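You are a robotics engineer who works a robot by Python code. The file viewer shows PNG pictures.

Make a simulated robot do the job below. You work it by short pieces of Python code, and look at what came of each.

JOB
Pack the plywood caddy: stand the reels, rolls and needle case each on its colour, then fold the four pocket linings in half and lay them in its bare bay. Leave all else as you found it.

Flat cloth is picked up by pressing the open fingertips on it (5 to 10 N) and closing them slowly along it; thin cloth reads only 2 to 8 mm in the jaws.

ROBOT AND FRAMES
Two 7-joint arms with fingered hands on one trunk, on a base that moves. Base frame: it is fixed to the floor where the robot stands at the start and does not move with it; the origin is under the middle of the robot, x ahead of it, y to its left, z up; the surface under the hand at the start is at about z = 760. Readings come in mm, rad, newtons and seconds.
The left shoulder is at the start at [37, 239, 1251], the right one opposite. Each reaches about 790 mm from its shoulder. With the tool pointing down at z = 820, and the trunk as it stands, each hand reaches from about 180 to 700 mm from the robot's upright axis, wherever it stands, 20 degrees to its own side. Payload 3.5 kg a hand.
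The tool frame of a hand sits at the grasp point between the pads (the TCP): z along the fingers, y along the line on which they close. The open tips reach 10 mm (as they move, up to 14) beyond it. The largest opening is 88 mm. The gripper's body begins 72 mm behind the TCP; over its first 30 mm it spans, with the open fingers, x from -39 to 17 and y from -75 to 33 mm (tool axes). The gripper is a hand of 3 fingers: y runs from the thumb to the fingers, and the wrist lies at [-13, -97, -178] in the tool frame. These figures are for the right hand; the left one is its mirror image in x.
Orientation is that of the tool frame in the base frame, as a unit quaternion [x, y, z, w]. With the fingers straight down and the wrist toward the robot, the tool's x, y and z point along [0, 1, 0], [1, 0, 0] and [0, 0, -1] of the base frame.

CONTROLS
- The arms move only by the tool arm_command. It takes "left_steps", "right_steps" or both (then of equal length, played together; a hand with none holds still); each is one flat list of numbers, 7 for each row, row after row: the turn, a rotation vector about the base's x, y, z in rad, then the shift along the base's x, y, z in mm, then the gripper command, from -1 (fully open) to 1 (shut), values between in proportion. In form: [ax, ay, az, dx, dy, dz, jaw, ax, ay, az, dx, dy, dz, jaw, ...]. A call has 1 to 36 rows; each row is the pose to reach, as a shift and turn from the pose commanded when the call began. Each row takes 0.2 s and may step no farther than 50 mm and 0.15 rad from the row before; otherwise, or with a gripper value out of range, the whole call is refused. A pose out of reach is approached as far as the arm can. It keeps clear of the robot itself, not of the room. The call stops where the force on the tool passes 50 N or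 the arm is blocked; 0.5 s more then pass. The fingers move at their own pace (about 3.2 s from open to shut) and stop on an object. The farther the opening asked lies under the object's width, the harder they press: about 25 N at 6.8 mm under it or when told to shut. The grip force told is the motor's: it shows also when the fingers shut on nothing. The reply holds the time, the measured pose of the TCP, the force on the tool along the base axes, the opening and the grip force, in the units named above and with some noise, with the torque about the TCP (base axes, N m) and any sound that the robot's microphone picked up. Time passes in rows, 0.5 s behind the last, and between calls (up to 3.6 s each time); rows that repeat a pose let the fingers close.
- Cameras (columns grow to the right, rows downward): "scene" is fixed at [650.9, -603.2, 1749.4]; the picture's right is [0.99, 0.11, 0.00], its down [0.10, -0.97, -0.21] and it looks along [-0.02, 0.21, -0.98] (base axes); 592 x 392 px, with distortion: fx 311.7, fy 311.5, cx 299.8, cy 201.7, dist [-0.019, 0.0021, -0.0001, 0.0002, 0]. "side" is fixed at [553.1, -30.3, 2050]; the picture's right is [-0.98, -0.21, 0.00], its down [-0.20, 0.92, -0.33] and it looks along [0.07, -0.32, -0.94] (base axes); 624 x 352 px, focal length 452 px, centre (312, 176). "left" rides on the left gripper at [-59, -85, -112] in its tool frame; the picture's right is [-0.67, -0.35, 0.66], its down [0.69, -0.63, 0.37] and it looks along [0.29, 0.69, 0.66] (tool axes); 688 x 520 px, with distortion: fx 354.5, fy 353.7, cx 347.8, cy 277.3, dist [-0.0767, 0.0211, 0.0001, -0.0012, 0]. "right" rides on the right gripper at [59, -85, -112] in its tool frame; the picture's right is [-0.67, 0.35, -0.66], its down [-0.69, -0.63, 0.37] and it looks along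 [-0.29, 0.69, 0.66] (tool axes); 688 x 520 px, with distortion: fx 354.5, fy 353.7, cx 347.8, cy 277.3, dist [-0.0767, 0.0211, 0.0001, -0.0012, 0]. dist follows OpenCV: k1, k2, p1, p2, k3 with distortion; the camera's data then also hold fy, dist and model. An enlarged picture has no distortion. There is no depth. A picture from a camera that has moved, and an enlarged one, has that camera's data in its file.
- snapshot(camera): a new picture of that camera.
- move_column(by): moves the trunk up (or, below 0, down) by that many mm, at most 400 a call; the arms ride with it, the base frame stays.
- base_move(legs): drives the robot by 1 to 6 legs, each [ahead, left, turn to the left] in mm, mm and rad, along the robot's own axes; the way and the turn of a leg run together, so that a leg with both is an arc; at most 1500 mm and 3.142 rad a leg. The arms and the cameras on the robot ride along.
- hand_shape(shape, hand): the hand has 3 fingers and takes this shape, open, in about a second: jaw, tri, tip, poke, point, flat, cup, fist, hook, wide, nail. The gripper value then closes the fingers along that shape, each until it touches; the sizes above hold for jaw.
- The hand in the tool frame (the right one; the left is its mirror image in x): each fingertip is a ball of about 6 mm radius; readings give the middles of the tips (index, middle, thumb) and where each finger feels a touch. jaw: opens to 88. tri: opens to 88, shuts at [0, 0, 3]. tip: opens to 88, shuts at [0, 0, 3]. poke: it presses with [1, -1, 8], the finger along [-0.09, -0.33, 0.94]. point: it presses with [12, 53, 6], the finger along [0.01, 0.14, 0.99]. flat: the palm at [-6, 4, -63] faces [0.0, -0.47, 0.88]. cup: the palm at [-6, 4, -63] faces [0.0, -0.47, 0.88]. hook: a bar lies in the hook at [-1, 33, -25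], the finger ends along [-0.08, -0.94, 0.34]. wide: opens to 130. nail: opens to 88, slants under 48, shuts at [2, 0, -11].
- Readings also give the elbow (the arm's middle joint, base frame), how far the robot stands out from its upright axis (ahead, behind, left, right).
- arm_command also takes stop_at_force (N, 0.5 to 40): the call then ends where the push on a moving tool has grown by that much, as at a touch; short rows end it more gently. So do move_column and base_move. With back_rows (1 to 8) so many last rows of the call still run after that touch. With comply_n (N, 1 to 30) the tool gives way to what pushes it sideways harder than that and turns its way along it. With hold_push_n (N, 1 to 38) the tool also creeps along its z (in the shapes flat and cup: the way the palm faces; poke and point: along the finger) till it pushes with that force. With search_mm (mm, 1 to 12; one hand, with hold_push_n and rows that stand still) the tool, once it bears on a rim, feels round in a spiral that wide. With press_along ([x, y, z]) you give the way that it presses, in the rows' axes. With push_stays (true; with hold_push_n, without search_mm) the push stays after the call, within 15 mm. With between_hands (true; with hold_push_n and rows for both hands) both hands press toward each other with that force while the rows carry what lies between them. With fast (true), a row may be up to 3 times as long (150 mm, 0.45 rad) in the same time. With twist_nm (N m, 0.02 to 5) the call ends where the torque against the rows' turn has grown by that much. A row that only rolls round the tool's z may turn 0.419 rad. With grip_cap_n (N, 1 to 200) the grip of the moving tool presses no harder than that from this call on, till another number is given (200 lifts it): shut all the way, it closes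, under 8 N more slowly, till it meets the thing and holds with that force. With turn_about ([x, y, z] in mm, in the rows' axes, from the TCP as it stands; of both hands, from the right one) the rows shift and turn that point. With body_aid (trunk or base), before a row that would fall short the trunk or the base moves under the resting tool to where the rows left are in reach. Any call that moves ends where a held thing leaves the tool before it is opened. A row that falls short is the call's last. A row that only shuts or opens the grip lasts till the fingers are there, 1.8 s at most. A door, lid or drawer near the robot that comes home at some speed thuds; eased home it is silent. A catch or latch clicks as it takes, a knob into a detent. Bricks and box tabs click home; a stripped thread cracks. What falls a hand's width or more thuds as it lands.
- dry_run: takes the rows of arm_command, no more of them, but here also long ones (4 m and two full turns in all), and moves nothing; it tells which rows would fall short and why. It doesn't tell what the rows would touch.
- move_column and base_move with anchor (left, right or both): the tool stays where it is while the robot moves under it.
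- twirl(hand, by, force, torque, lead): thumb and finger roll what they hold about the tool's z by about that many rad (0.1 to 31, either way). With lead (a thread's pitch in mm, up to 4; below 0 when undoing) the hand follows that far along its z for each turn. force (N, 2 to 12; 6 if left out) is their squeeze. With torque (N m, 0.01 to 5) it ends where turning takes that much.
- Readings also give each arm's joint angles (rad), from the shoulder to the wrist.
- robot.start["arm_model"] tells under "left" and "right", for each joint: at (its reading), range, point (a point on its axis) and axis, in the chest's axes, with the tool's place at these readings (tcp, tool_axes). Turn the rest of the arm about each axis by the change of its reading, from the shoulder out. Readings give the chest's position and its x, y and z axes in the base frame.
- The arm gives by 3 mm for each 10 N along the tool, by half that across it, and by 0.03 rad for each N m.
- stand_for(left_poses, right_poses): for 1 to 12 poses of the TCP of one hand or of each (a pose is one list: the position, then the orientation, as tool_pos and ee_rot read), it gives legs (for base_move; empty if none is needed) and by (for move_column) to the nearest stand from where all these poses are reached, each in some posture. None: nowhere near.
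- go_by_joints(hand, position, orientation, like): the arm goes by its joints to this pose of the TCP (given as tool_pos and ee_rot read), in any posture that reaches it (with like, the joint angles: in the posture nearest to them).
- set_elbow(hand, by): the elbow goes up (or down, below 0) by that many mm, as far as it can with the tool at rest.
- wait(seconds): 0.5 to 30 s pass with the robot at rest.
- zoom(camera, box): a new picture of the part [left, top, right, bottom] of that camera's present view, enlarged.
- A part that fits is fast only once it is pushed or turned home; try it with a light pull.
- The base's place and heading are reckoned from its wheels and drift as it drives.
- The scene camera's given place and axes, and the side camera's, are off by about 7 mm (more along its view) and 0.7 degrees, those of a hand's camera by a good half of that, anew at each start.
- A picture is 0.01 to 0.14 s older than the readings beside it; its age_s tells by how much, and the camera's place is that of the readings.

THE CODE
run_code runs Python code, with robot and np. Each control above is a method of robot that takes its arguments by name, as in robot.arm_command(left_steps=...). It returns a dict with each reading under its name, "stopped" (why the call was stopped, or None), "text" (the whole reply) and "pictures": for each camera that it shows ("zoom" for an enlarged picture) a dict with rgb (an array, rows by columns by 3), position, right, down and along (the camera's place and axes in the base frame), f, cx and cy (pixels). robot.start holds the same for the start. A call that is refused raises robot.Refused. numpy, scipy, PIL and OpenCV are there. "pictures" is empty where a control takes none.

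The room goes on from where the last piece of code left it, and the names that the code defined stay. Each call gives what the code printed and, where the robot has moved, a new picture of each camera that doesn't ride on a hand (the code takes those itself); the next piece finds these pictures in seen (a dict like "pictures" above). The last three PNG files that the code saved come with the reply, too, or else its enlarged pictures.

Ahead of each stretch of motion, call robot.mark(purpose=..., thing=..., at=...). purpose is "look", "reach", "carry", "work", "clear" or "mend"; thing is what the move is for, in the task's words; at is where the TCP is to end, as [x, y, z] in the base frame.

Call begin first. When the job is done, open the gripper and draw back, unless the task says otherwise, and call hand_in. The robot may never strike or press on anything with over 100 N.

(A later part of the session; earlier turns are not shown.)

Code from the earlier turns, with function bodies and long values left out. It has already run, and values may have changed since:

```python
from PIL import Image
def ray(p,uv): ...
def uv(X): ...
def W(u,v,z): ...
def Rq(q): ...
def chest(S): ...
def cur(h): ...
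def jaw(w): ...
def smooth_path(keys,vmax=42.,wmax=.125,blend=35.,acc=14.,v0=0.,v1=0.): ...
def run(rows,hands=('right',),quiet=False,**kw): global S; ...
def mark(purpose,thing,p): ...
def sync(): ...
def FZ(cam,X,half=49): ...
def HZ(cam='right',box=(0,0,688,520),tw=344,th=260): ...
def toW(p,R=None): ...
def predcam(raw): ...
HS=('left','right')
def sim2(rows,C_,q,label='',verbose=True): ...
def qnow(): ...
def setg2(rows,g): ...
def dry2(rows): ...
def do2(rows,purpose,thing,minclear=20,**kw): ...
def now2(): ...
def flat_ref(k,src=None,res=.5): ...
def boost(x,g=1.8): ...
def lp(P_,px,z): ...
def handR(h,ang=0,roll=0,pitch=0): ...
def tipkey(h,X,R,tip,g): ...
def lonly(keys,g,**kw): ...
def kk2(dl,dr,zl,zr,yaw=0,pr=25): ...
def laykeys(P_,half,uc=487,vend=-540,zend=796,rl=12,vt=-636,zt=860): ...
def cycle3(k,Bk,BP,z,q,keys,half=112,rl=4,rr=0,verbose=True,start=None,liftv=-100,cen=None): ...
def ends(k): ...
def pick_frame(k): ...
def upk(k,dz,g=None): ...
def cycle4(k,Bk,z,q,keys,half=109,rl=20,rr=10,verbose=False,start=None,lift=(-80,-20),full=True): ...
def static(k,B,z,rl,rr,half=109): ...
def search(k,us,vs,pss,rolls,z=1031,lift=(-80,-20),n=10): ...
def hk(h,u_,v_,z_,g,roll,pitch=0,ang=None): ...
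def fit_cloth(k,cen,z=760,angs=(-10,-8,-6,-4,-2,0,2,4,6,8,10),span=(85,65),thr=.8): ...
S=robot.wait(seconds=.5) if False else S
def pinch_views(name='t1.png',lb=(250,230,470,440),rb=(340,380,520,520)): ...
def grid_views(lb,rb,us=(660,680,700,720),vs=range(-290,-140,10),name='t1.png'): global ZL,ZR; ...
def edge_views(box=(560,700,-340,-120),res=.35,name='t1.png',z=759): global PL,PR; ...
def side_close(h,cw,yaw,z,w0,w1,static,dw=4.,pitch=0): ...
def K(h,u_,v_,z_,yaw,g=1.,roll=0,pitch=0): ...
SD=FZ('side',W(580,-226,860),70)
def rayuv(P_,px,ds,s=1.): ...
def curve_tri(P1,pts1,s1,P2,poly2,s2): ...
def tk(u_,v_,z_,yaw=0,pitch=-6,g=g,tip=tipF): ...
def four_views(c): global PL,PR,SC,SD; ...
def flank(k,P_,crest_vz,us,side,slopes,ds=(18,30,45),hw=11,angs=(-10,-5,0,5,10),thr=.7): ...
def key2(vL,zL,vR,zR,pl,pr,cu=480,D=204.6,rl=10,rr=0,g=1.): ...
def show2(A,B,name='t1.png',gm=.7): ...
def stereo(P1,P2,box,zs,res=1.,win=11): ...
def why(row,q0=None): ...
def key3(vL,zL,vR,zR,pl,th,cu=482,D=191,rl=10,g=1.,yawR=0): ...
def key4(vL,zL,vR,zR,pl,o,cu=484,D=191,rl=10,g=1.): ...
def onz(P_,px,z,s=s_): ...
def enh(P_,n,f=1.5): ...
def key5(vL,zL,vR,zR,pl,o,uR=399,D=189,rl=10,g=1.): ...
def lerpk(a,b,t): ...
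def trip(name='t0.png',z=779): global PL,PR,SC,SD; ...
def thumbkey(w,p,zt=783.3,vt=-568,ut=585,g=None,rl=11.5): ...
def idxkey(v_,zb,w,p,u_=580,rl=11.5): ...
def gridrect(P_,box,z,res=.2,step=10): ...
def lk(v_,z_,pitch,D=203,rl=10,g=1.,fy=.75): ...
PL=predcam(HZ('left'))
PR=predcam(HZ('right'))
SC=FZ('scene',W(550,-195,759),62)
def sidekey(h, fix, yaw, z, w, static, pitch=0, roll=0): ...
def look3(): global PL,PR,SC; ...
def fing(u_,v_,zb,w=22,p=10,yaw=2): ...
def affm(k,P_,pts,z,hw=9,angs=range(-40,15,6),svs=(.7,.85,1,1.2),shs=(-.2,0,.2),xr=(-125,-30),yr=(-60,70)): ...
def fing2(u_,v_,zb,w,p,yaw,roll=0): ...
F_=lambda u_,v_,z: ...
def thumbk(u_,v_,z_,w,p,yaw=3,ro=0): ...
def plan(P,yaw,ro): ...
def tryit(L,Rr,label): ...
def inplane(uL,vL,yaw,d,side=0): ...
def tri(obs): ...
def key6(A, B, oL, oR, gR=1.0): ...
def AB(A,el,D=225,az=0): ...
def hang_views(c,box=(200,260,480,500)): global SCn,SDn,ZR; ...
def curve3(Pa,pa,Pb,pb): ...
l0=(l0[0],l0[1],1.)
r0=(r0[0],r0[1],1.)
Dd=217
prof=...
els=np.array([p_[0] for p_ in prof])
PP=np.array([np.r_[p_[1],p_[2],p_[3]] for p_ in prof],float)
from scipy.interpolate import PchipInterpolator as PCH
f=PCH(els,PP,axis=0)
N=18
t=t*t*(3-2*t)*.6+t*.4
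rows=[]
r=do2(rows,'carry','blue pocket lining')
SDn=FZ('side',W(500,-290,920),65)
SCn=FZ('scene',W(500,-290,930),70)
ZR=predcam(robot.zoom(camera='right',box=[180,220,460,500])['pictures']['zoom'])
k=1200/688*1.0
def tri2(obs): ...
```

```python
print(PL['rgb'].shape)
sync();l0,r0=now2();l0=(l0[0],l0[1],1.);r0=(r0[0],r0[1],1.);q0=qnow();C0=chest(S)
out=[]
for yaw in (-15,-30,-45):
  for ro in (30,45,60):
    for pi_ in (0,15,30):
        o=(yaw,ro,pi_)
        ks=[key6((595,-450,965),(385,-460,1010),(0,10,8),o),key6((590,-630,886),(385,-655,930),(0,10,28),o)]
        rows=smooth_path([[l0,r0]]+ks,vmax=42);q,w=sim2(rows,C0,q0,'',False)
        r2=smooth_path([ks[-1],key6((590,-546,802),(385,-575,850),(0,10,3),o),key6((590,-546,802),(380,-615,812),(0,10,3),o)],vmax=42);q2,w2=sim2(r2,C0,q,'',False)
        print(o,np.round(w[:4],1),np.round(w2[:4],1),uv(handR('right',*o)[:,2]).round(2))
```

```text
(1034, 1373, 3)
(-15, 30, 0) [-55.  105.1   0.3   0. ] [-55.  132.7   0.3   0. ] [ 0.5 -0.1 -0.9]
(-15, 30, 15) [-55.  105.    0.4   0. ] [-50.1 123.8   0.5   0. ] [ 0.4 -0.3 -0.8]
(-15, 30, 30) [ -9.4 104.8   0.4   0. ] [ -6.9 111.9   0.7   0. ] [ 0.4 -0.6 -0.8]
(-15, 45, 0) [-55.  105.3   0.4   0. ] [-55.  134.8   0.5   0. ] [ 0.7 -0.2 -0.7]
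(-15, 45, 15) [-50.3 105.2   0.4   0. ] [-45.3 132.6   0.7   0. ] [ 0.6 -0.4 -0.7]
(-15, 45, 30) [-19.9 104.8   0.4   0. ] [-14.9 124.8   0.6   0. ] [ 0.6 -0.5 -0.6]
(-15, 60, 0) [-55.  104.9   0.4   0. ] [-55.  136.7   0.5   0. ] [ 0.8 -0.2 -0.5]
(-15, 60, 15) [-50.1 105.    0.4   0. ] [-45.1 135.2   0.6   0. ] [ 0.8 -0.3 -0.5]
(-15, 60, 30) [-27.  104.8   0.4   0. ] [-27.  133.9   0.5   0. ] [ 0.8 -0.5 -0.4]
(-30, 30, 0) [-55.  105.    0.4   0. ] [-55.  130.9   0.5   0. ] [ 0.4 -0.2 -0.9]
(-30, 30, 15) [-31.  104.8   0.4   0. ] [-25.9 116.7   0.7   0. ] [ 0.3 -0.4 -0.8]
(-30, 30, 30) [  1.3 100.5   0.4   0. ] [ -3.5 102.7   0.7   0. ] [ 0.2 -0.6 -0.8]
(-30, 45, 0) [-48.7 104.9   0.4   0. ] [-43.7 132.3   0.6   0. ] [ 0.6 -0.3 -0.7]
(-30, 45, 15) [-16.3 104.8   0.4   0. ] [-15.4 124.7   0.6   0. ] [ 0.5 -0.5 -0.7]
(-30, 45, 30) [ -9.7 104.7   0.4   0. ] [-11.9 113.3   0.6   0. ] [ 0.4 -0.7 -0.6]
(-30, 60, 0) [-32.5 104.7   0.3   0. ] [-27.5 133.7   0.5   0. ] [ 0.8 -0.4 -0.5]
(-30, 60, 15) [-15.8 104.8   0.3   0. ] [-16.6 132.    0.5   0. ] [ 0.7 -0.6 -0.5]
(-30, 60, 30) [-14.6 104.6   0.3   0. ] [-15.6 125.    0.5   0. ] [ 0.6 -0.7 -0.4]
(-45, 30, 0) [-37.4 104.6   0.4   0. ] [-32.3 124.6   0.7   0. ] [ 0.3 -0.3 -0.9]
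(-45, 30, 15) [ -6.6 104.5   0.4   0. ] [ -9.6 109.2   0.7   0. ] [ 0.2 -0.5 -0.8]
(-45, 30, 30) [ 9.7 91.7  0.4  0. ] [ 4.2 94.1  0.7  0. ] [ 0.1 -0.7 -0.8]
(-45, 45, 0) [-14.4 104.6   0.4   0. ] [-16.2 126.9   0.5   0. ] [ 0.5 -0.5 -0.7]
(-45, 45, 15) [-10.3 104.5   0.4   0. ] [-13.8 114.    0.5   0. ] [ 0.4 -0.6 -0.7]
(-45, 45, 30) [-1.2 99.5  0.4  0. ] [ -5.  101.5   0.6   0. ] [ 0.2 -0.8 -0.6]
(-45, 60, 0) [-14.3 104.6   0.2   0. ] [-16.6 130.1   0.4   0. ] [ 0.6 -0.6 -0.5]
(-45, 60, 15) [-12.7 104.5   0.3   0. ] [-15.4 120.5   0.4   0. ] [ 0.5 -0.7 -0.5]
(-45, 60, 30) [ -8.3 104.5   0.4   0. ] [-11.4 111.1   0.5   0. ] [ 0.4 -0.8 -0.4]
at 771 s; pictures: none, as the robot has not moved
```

```python
psi=np.radians(-10);e1=np.array([np.cos(psi),np.sin(psi)]);e2=np.array([-np.sin(psi),np.cos(psi)]);A0=np.array([646.,-245.])
def lk(sA,zA,sB,zB,oL,oR,D=216,gR=1.):
    d=np.sqrt(D**2-(sA-sB)**2-(zA-zB)**2);a=A0+e2*sA;b=A0+e2*sB-e1*d
    return key6((*a,zA),(*b,zB),oL,oR,gR)
st=[lk(35,915,10,965,(-6,10,0),(-10,22,7)),lk(48,858,14,888,(-8,10,-3),(-12,22,8)),lk(22,843,-28,832,(-9,12,-3),(-12,20,16)),lk(0,838,-72,784,(-10,14,0),(-12,18,26))]
q=q0;prev=[l0,r0];allr=[]
for k_ in st:
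    rr=smooth_path([prev,k_],vmax=36);q,w=sim2(rr,C0,q,'t');prev=k_;allr+=rr;print(uv(toW(*k_[1][:2])[0]))
print(dry2(allr+[[st[-1][0],K('right',452,-210,800,-10,1.,5,0)]]+[[st[-1][0],K('right',452,-210,768,-10,1.,0,0)]]))
```

```text
t        n 6 cl 76 self 105 mg 0.43 er 0.0 sg 0.47 v 0.12 L [0.73, 1.4, -0.05, 1.79, 2.1, -1.56, -0.05] [535. 115. 987.] R [2.19, 0.32, -1.27, 1.57, 2.09, -1.11, -0.23] [ 187. -489. 1137.]
[ 442.3 -198.9  965. ]
t        n 5 cl 83 self 115 mg 0.66 er 0.0 sg 0.48 v 0.08 L [0.62, 1.33, -0.04, 1.8, 2.02, -1.53, -0.15] [526. 122. 960.] R [2.11, 0.26, -1.39, 1.63, 1.85, -0.98, -0.13] [ 197. -488. 1104.]
[ 440.5 -194.5  888. ]
t        n 4 cl 80 self 123 mg 0.67 er 0.0 sg 0.55 v 0.04 L [0.68, 1.26, -0.11, 1.81, 1.91, -1.51, -0.13] [530. 104. 944.] R [2.06, 0.27, -1.5, 1.63, 1.83, -1.03, -0.16] [ 197. -494. 1087.]
[ 434.5 -236.1  832. ]
t        n 4 cl 66 self 132 mg 0.62 er 0.0 sg 0.62 v 0.04 L [0.69, 1.2, -0.12, 1.82, 1.84, -1.46, -0.16] [529.  94. 929.] R [2.03, 0.22, -1.61, 1.52, 1.85, -1.11, -0.22] [ 203. -487. 1072.]
[ 440.1 -281.8  784. ]
True
at 775 s; pictures: scene, side
```

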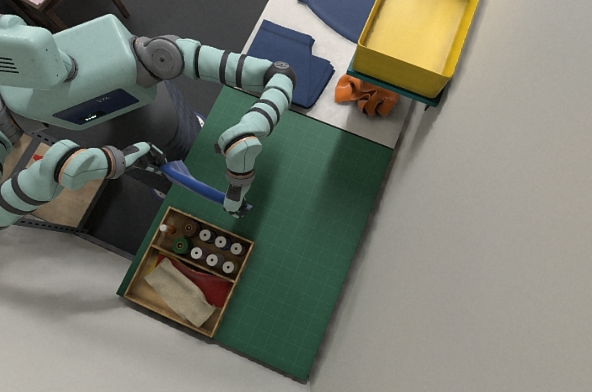

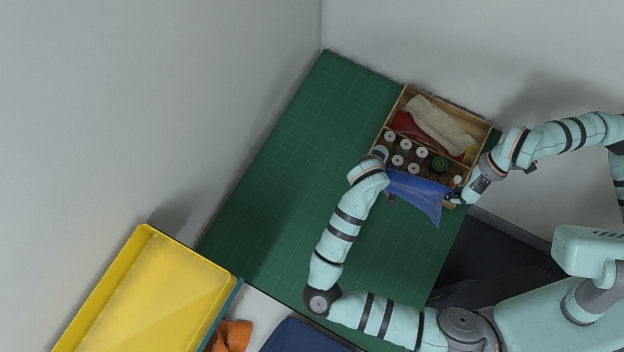

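```python
rows=setg2(smooth_path([[l0,r0],st[0],st[1]],vmax=24,acc=7,blend=25),1.)
r=do2(rows,'mend','blue pocket lining')
def look4(box=(380,700,-350,-70)):
    global PL,PR,SC,SD,ZR
    c=W((box[0]+box[1])/2,(box[2]+box[3])/2,770)
    PR=predcam(HZ('right'));SC=FZ('scene',c,70);SD=FZ('side',c,75)
    Image.fromarray(np.hstack([gridrect(P_,box,759,.44) for P_ in (SC,SD,PR)])).save('t2.png')
    ZR=predcam(robot.zoom(camera='right',box=[160,150,500,490])['pictures']['zoom']);enh(ZR,'t1.png')
    PL=predcam(robot.zoom(camera='left',box=[280,60,688,468])['pictures']['zoom']);enh(PL,'t0.png')
    for h in HS:
        p,R=toW(*cur(h));print(h,uv(p),[uv(p+R@np.array(t)).round(1).tolist() for t in S[h+'_fingertips']])
if r: look4()
```

```text
mend     n12 cl 74 self 104 mg 0.42 er 0.0 sg 0.48 v 0.08 L [0.62, 1.33, -0.04, 1.8, 2.02, -1.53, -0.15] [526. 122. 959.] R [2.11, 0.26, -1.39, 1.63, 1.85, -0.98, -0.13] [ 197. -488. 1104.]
t=781.8 stopped=None
 left tcp(uvz) [ 655.  -213.2  859. ] cmd [ 654.7 -213.1  859.1] F(uvz) [-0.2 -0.8 -0.2] gap 0.0 grip 14.3 elbow [520.6 122.9 962. ] q [0.609, 1.332, -0.026, 1.801, 2.016, -1.527, -0.147] tips [[-6.2, -0.4, 3.7], [9.4, 1.1, 5.5], [0.5, -10.0, 4.1]]
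 right tcp(uvz) [ 440.6 -203.5  888.7] cmd [ 441.  -203.7  889.1] F(uvz) [ 1.3 -1.5 -0.2] gap 0.0 grip 14.2 elbow [ 192.3 -487.4 1103. ] q [2.101, 0.258, -1.384, 1.627, 1.864, -0.986, -0.143] tips [[5.1, -0.9, 1.8], [-10.1, 3.0, 4.4], [-3.2, -3.1, 2.5]]
  >> left joints allow a turn about the tool's z of: [1.396, -2.094]
  >> right joints allow a turn about the tool's z of: [1.222, -0.698]
left [ 654.6 -197.8  857.9] [[649.3, -196.5, 853.2], [664.6, -200.1, 854.1], [657.2, -187.9, 854.5]]
right [ 440.  -194.3  887.6] [[435.8, -194.8, 884.2], [451.4, -193.7, 886.9], [443.2, -198.3, 886.9]]
at 786 s; pictures: scene, side, t2.png, t1.png, t0.png
```

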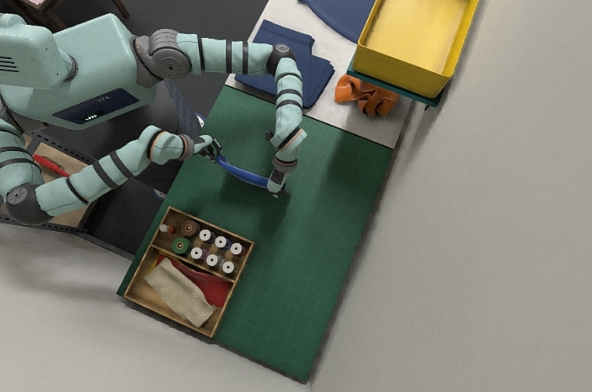

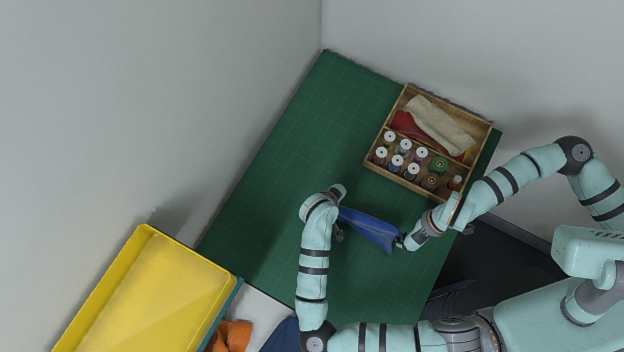

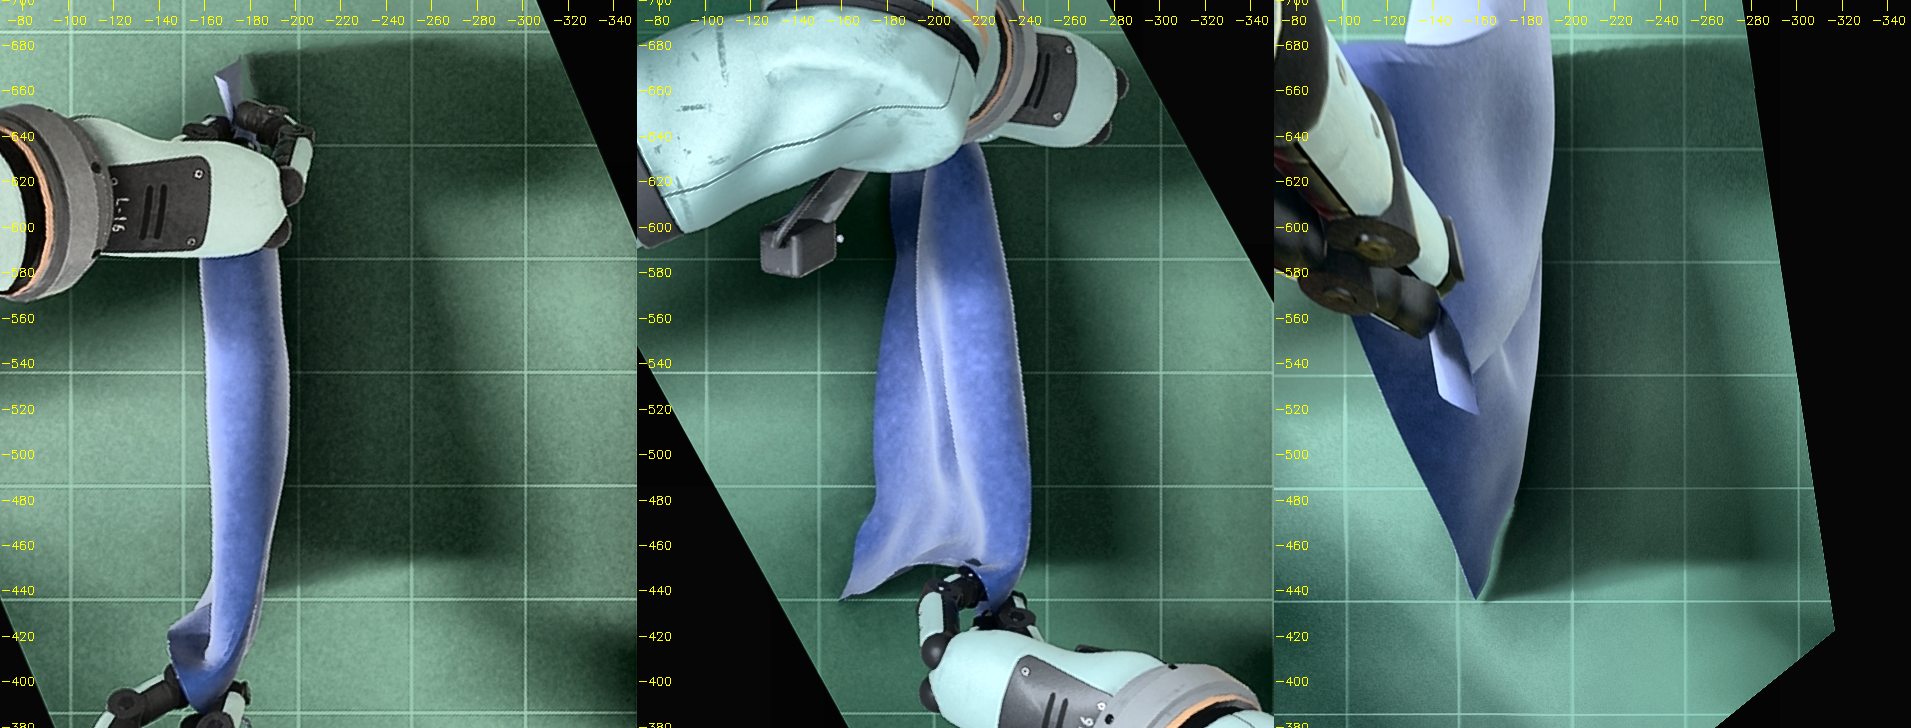

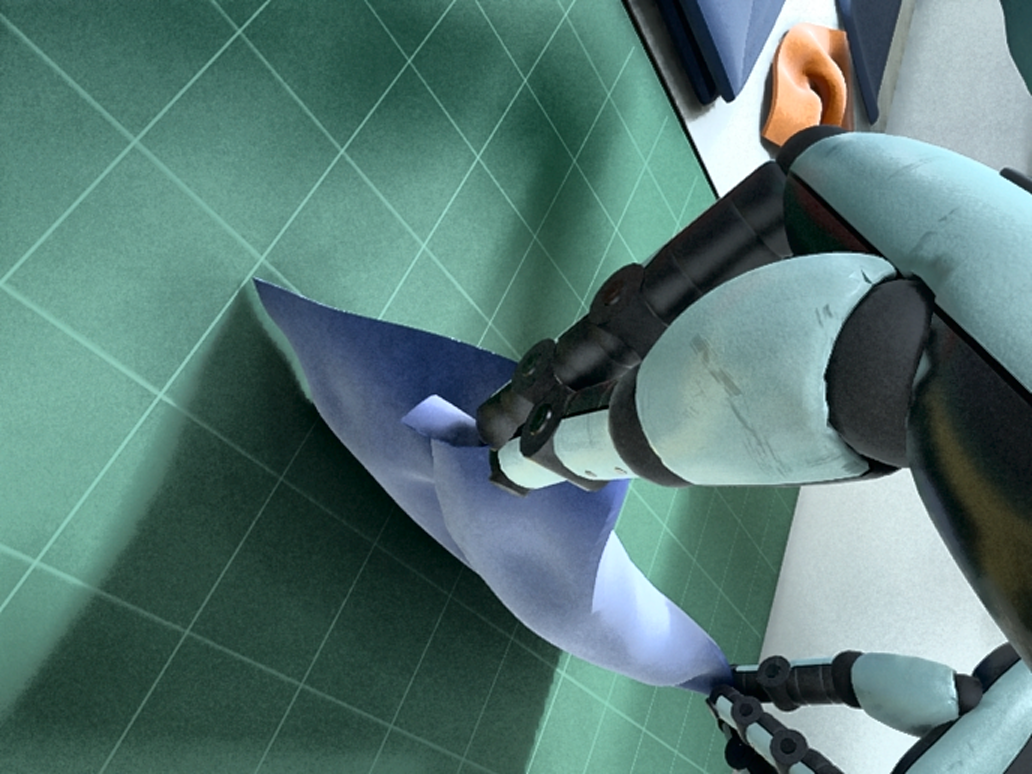

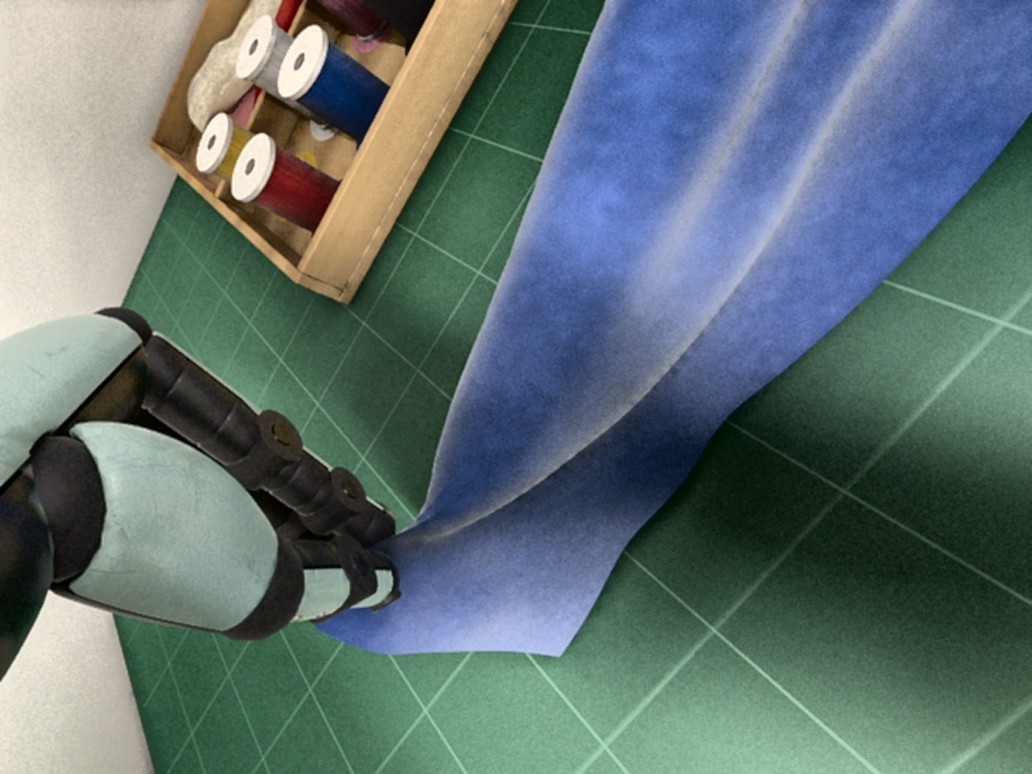

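```python
sync();l0,r0=now2();l0=(l0[0],l0[1],1.);r0=(r0[0],r0[1],1.)
def kk(A,vB,zB,oL,oR,D=215): 
    du=np.sqrt(D**2-(A[1]-vB)**2-(A[2]-zB)**2);return key6(A,(A[0]-du,vB,zB),oL,oR)
ks=[kk((653,-212,851),-224,866,(-7,10,-3),(-11,22,12)),kk((651,-227,840),-260,832,(-6,11,-2),(-9,21,18)),kk((649,-239,828),-294,802,(-5,12,-1),(-7,20,25)),kk((647,-245,822),-317,787,(-5,12,0),(-6,20,30))]
rows=setg2(smooth_path([[l0,r0]]+ks,vmax=15,acc=6,blend=15),1.)
r=do2(rows,'mend','blue pocket lining')
if r: look4()
```

```text
mend     n13 cl 60 self 123 mg 0.67 er 0.0 sg 0.55 v 0.03 L [0.67, 1.18, -0.14, 1.82, 1.77, -1.43, -0.07] [527.  95. 922.] R [2.0, 0.28, -1.6, 1.52, 1.84, -1.16, -0.39] [ 193. -504. 1069.]
t=793.3 stopped=None
 left tcp(uvz) [ 645.7 -259.6  823.6] cmd [ 646.  -260.1  823.1] F(uvz) [ 0.6 -0.3 -0.8] gap 0.0 grip 14.3 elbow [523.2  96.5 928. ] q [0.668, 1.199, -0.136, 1.824, 1.784, -1.428, -0.079] tips [[-6.2, -0.4, 3.7], [9.4, 1.1, 5.5], [0.5, -10.0, 4.1]]
 right tcp(uvz) [ 444.9 -326.6  787.4] cmd [ 444.5 -326.4  788.1] F(uvz) [ 1.1 -0.3  1.3] gap 0.0 grip 13.9 elbow [ 189.9 -500.6 1072. ] q [2.018, 0.269, -1.602, 1.517, 1.847, -1.157, -0.384] tips [[5.1, -0.9, 1.8], [-10.1, 3.0, 4.4], [-3.2, -3.1, 2.5]]
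  >> left joints allow a turn about the tool's z of: [4.014, -1.92]
  >> right joints allow a turn about the tool's z of: [2.618, -0.698]
left [ 646.6 -244.5  822.5] [[641.4, -243.6, 817.6], [656.8, -246.5, 819.1], [648.9, -234.6, 818.6]]
right [ 447.9 -317.2  786.3] [[443.5, -319.3, 783.8], [459.1, -316.2, 784.2], [451.4, -320.9, 786.8]]
at 798 s; pictures: scene, side, t2.png, t1.png, t0.png
```

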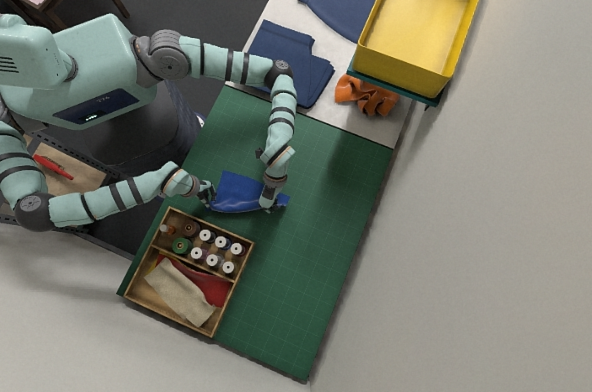

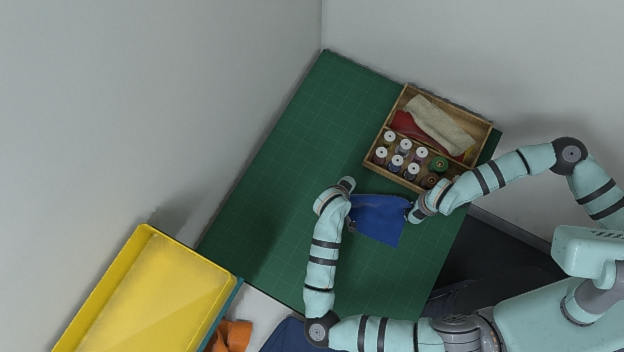

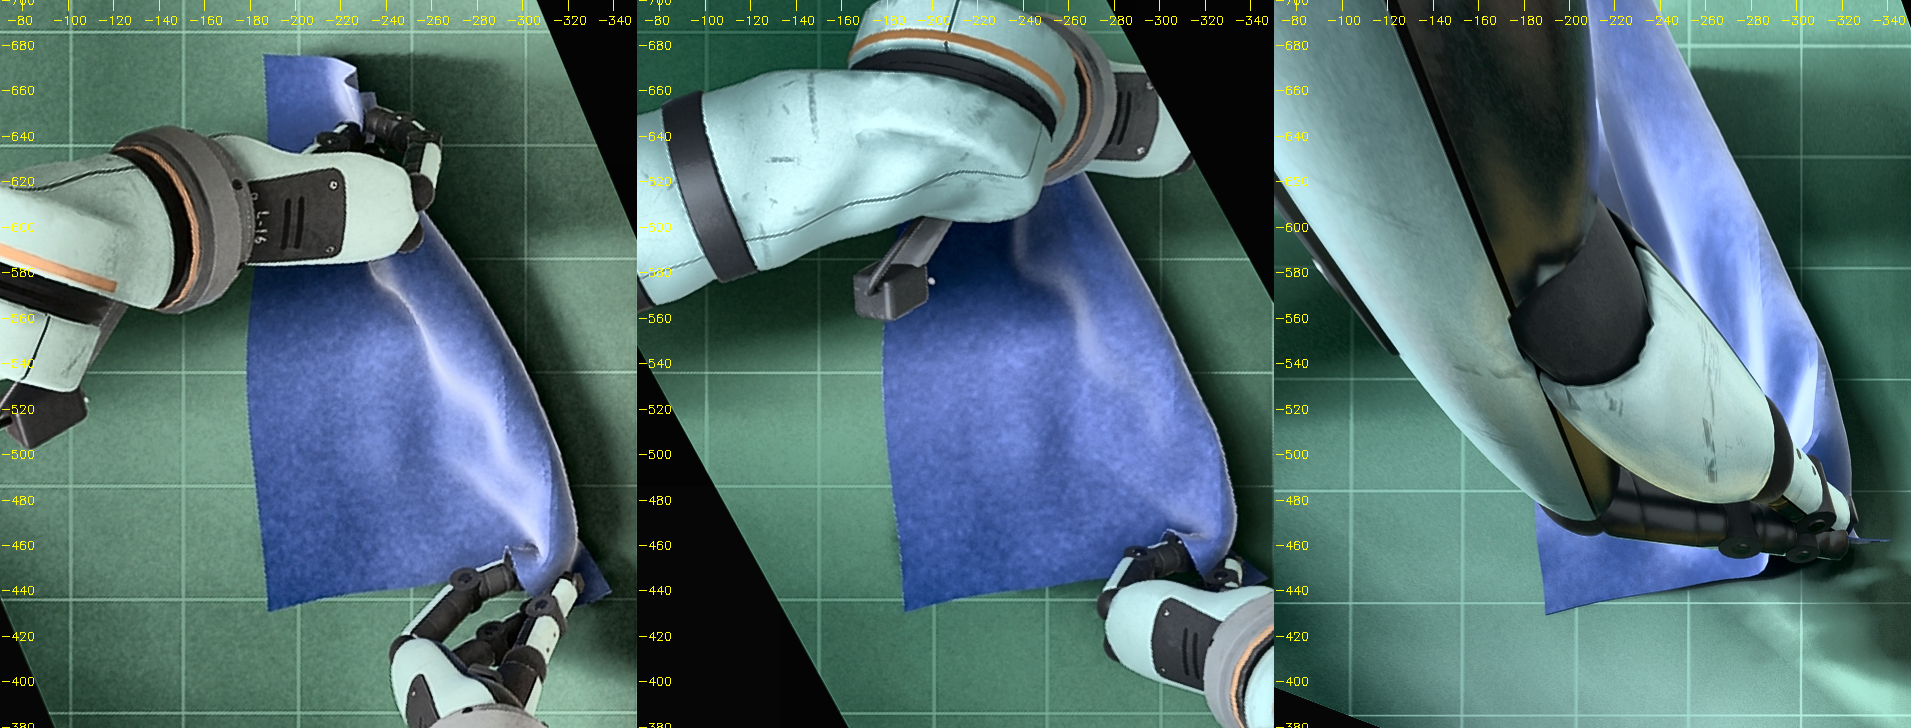

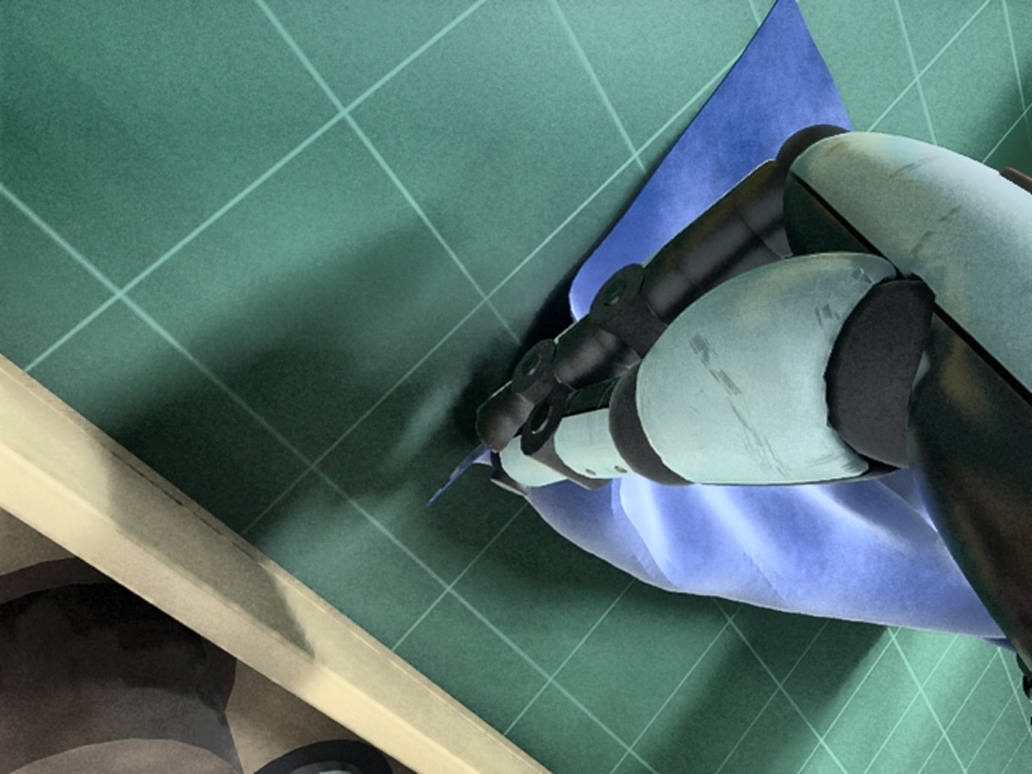

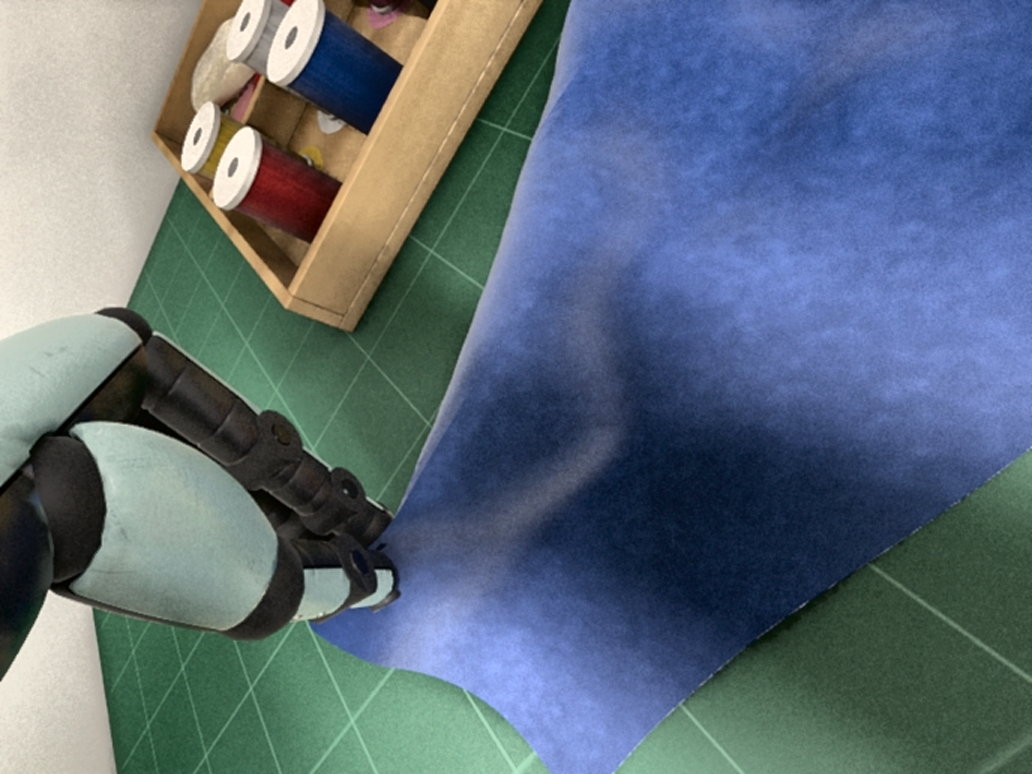

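```python
sync();l0,r0=now2();l0=(l0[0],l0[1],1.)
g=jaw(22)
keys=[(r0[0],r0[1],g),K('right',445,-319,786,-6,g,20,30),K('right',436,-320,787,-6,g,20,30),K('right',424,-319,792,-6,g,19,28),K('right',420,-314,806,-5,jaw(30),17,23),K('right',428,-304,820,-3,jaw(38),13,17),K('right',442,-294,826,-1,jaw(44),9,11),K('right',456,-286,824,1,jaw(44),5,5),K('right',464,-283,819,3,jaw(44),2,1),K('right',466,-282,816,3,jaw(44),1,0)]
rows=[[l0,k] for k in keys]
q,w=sim2(rows,chest(S),qnow(),'rel')
if w[0]>15 and dry2(rows):
    mark('reach','blue pocket lining',keys[-1][0]);r=run([[k] for k in keys],('right',));look4()
```

```text
rel      n10 cl 62 self 94 mg 0.28 er 0.0 sg 0.68 v 0.19 L [0.68, 1.19, -0.14, 1.82, 1.78, -1.43, -0.08] [528.  95. 925.] R [1.85, 0.15, -1.33, 0.99, 2.58, -1.48, -0.86] [ 205. -483. 1018.]
t=805.0 stopped=None
 right tcp(uvz) [ 464.5 -292.4  817.1] cmd [ 464.  -291.9  817.1] F(uvz) [-0.3  0.2 -0.3] gap 43.0 grip 0.1 elbow [ 201.  -481.7 1016. ] q [1.84, 0.14, -1.302, 0.983, 2.555, -1.508, -0.838] tips [[5.0, 26.5, 3.0], [-8.7, 28.4, 3.4], [-0.9, -28.1, 2.7]]
  >> right joints allow a turn about the tool's z of: [1.047, -0.349]
left [ 646.8 -245.   821.7] [[641.6, -244.1, 816.8], [657.0, -247.1, 818.3], [649.1, -235.2, 817.8]]
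right [ 466.5 -282.5  816. ] [[460.1, -256.3, 813.0], [473.7, -253.7, 812.8], [468.8, -310.5, 813.3]]
at 805 s; pictures: scene, side, t2.png, t1.png, t0.png
```

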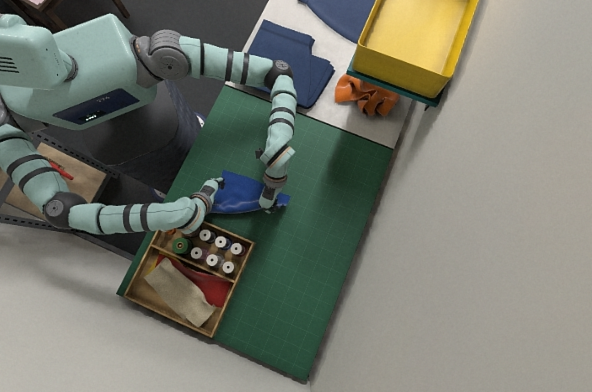

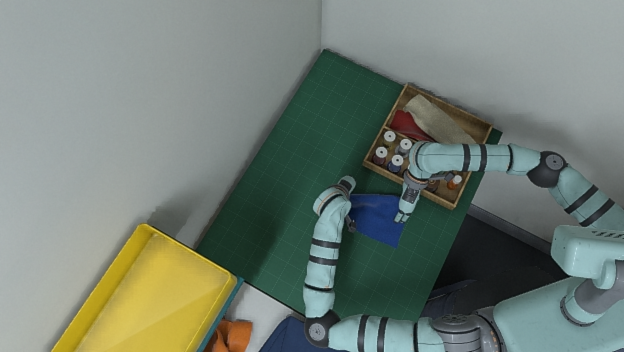

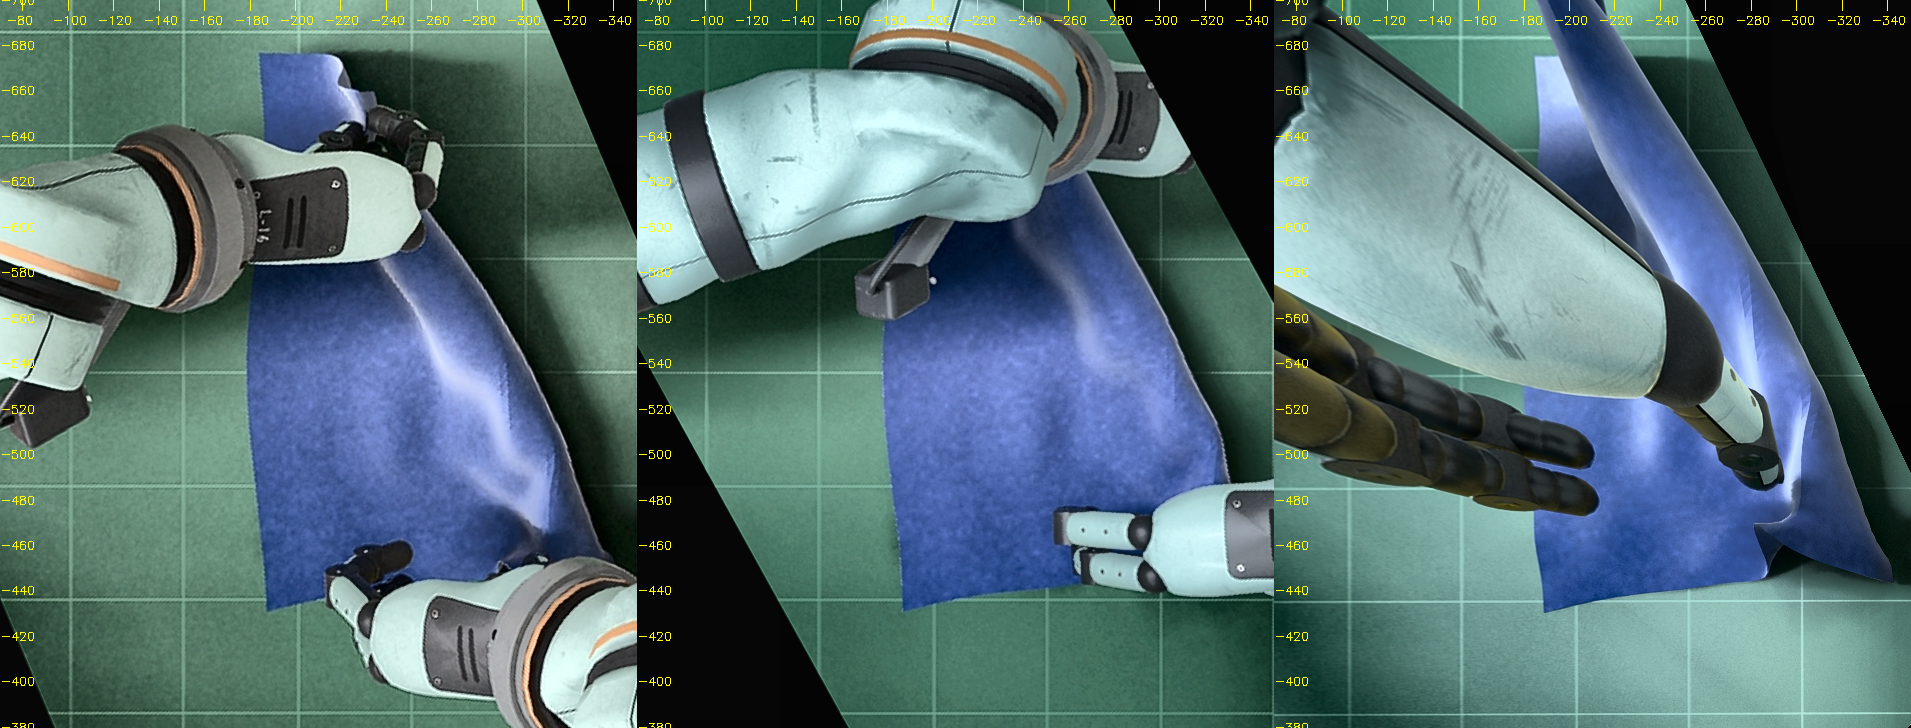

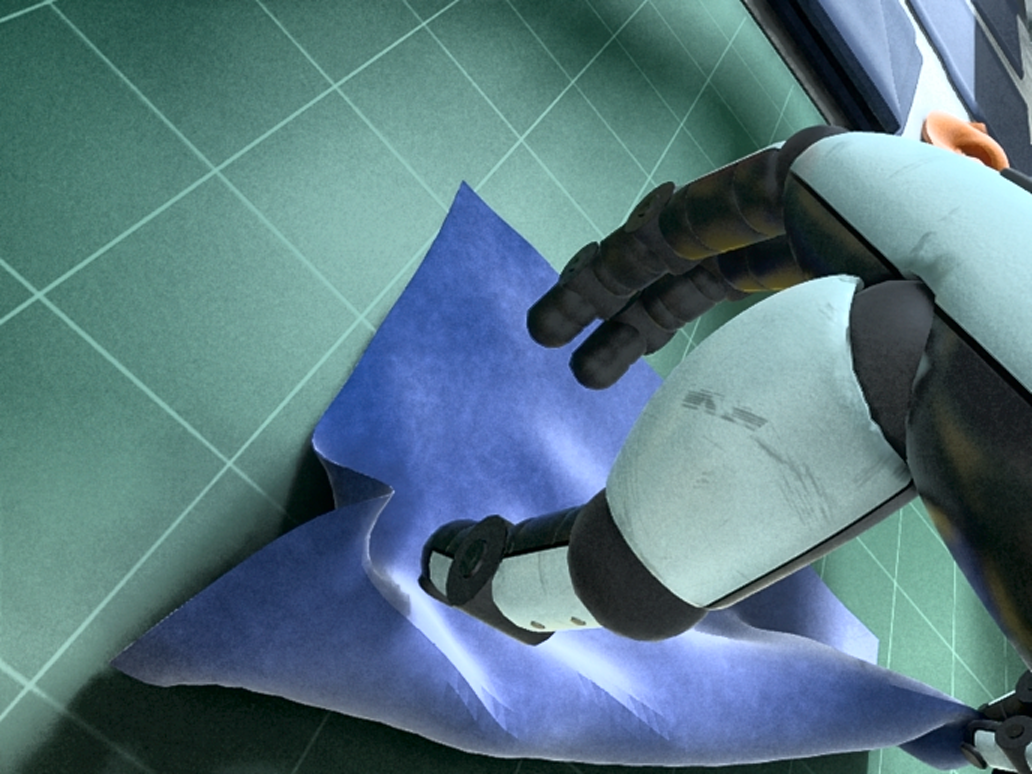

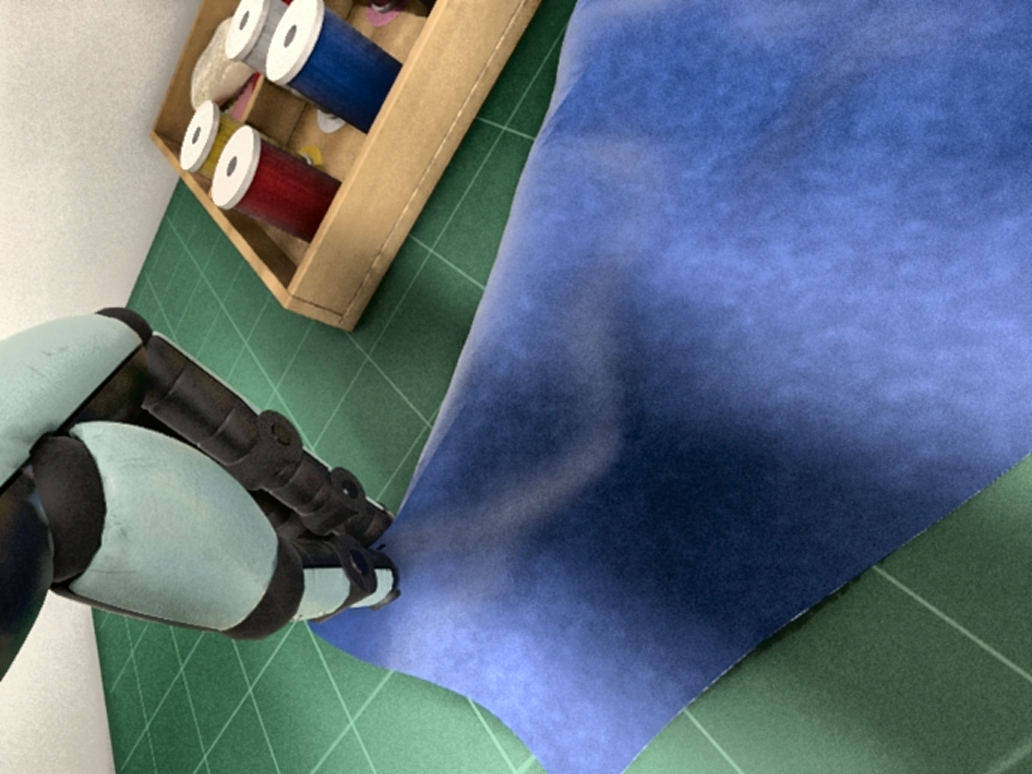

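```python
SDn=FZ('side',W(480,-285,770),38);SCn=FZ('scene',W(480,-285,770),38)
ZR=predcam(robot.zoom(camera='right',box=[220,280,400,460])['pictures']['zoom'])
print(uv(np.array(ZR['position'])))
Image.fromarray(np.hstack([gridrect(P_,(425,545,-345,-245),775,.16) for P_ in (SCn,SDn,ZR)])).save('t2.png');enh(ZR,'t1.png')
for nm,P_ in (('S',SCn),('D',SDn),('R',ZR)):
    for r in affm('blue',P_,[(u_,v_) for u_ in (468,480,495) for v_ in (-255,-270,-282,-292,-300)],765,hw=8,angs=range(-18,13,6),svs=(.85,1,1.2,1.5),shs=(0,),xr=(-112,-55),yr=(-45,45)): 
        if r[2]>.68: print(nm,r)
```

```text
[ 410.4 -370.3  925.9]
S (468, -270, 0.82, -99.0, 13.5, -6, 1, 0)
S (480, -255, 0.85, -85.0, 27.0, -6, 1, 0)
S (480, -270, 0.8, -86.5, 12.0, -6, 1, 0)
S (495, -255, 0.7, -67.5, 25.0, -6, 1, 0)
D (495, -255, 0.78, -66.5, 23.0, -6, 1.2, 0)
D (495, -270, 0.7, -68.5, 7.0, -6, 1, 0)
D (495, -282, 0.7, -69.0, -5.0, -6, 1, 0)
R (468, -255, 0.83, -92.5, 32.0, -6, 1.2, 0)
R (480, -255, 0.86, -80.0, 30.5, -6, 1, 0)
at 805 s; pictures: t2.png, t1.png
```

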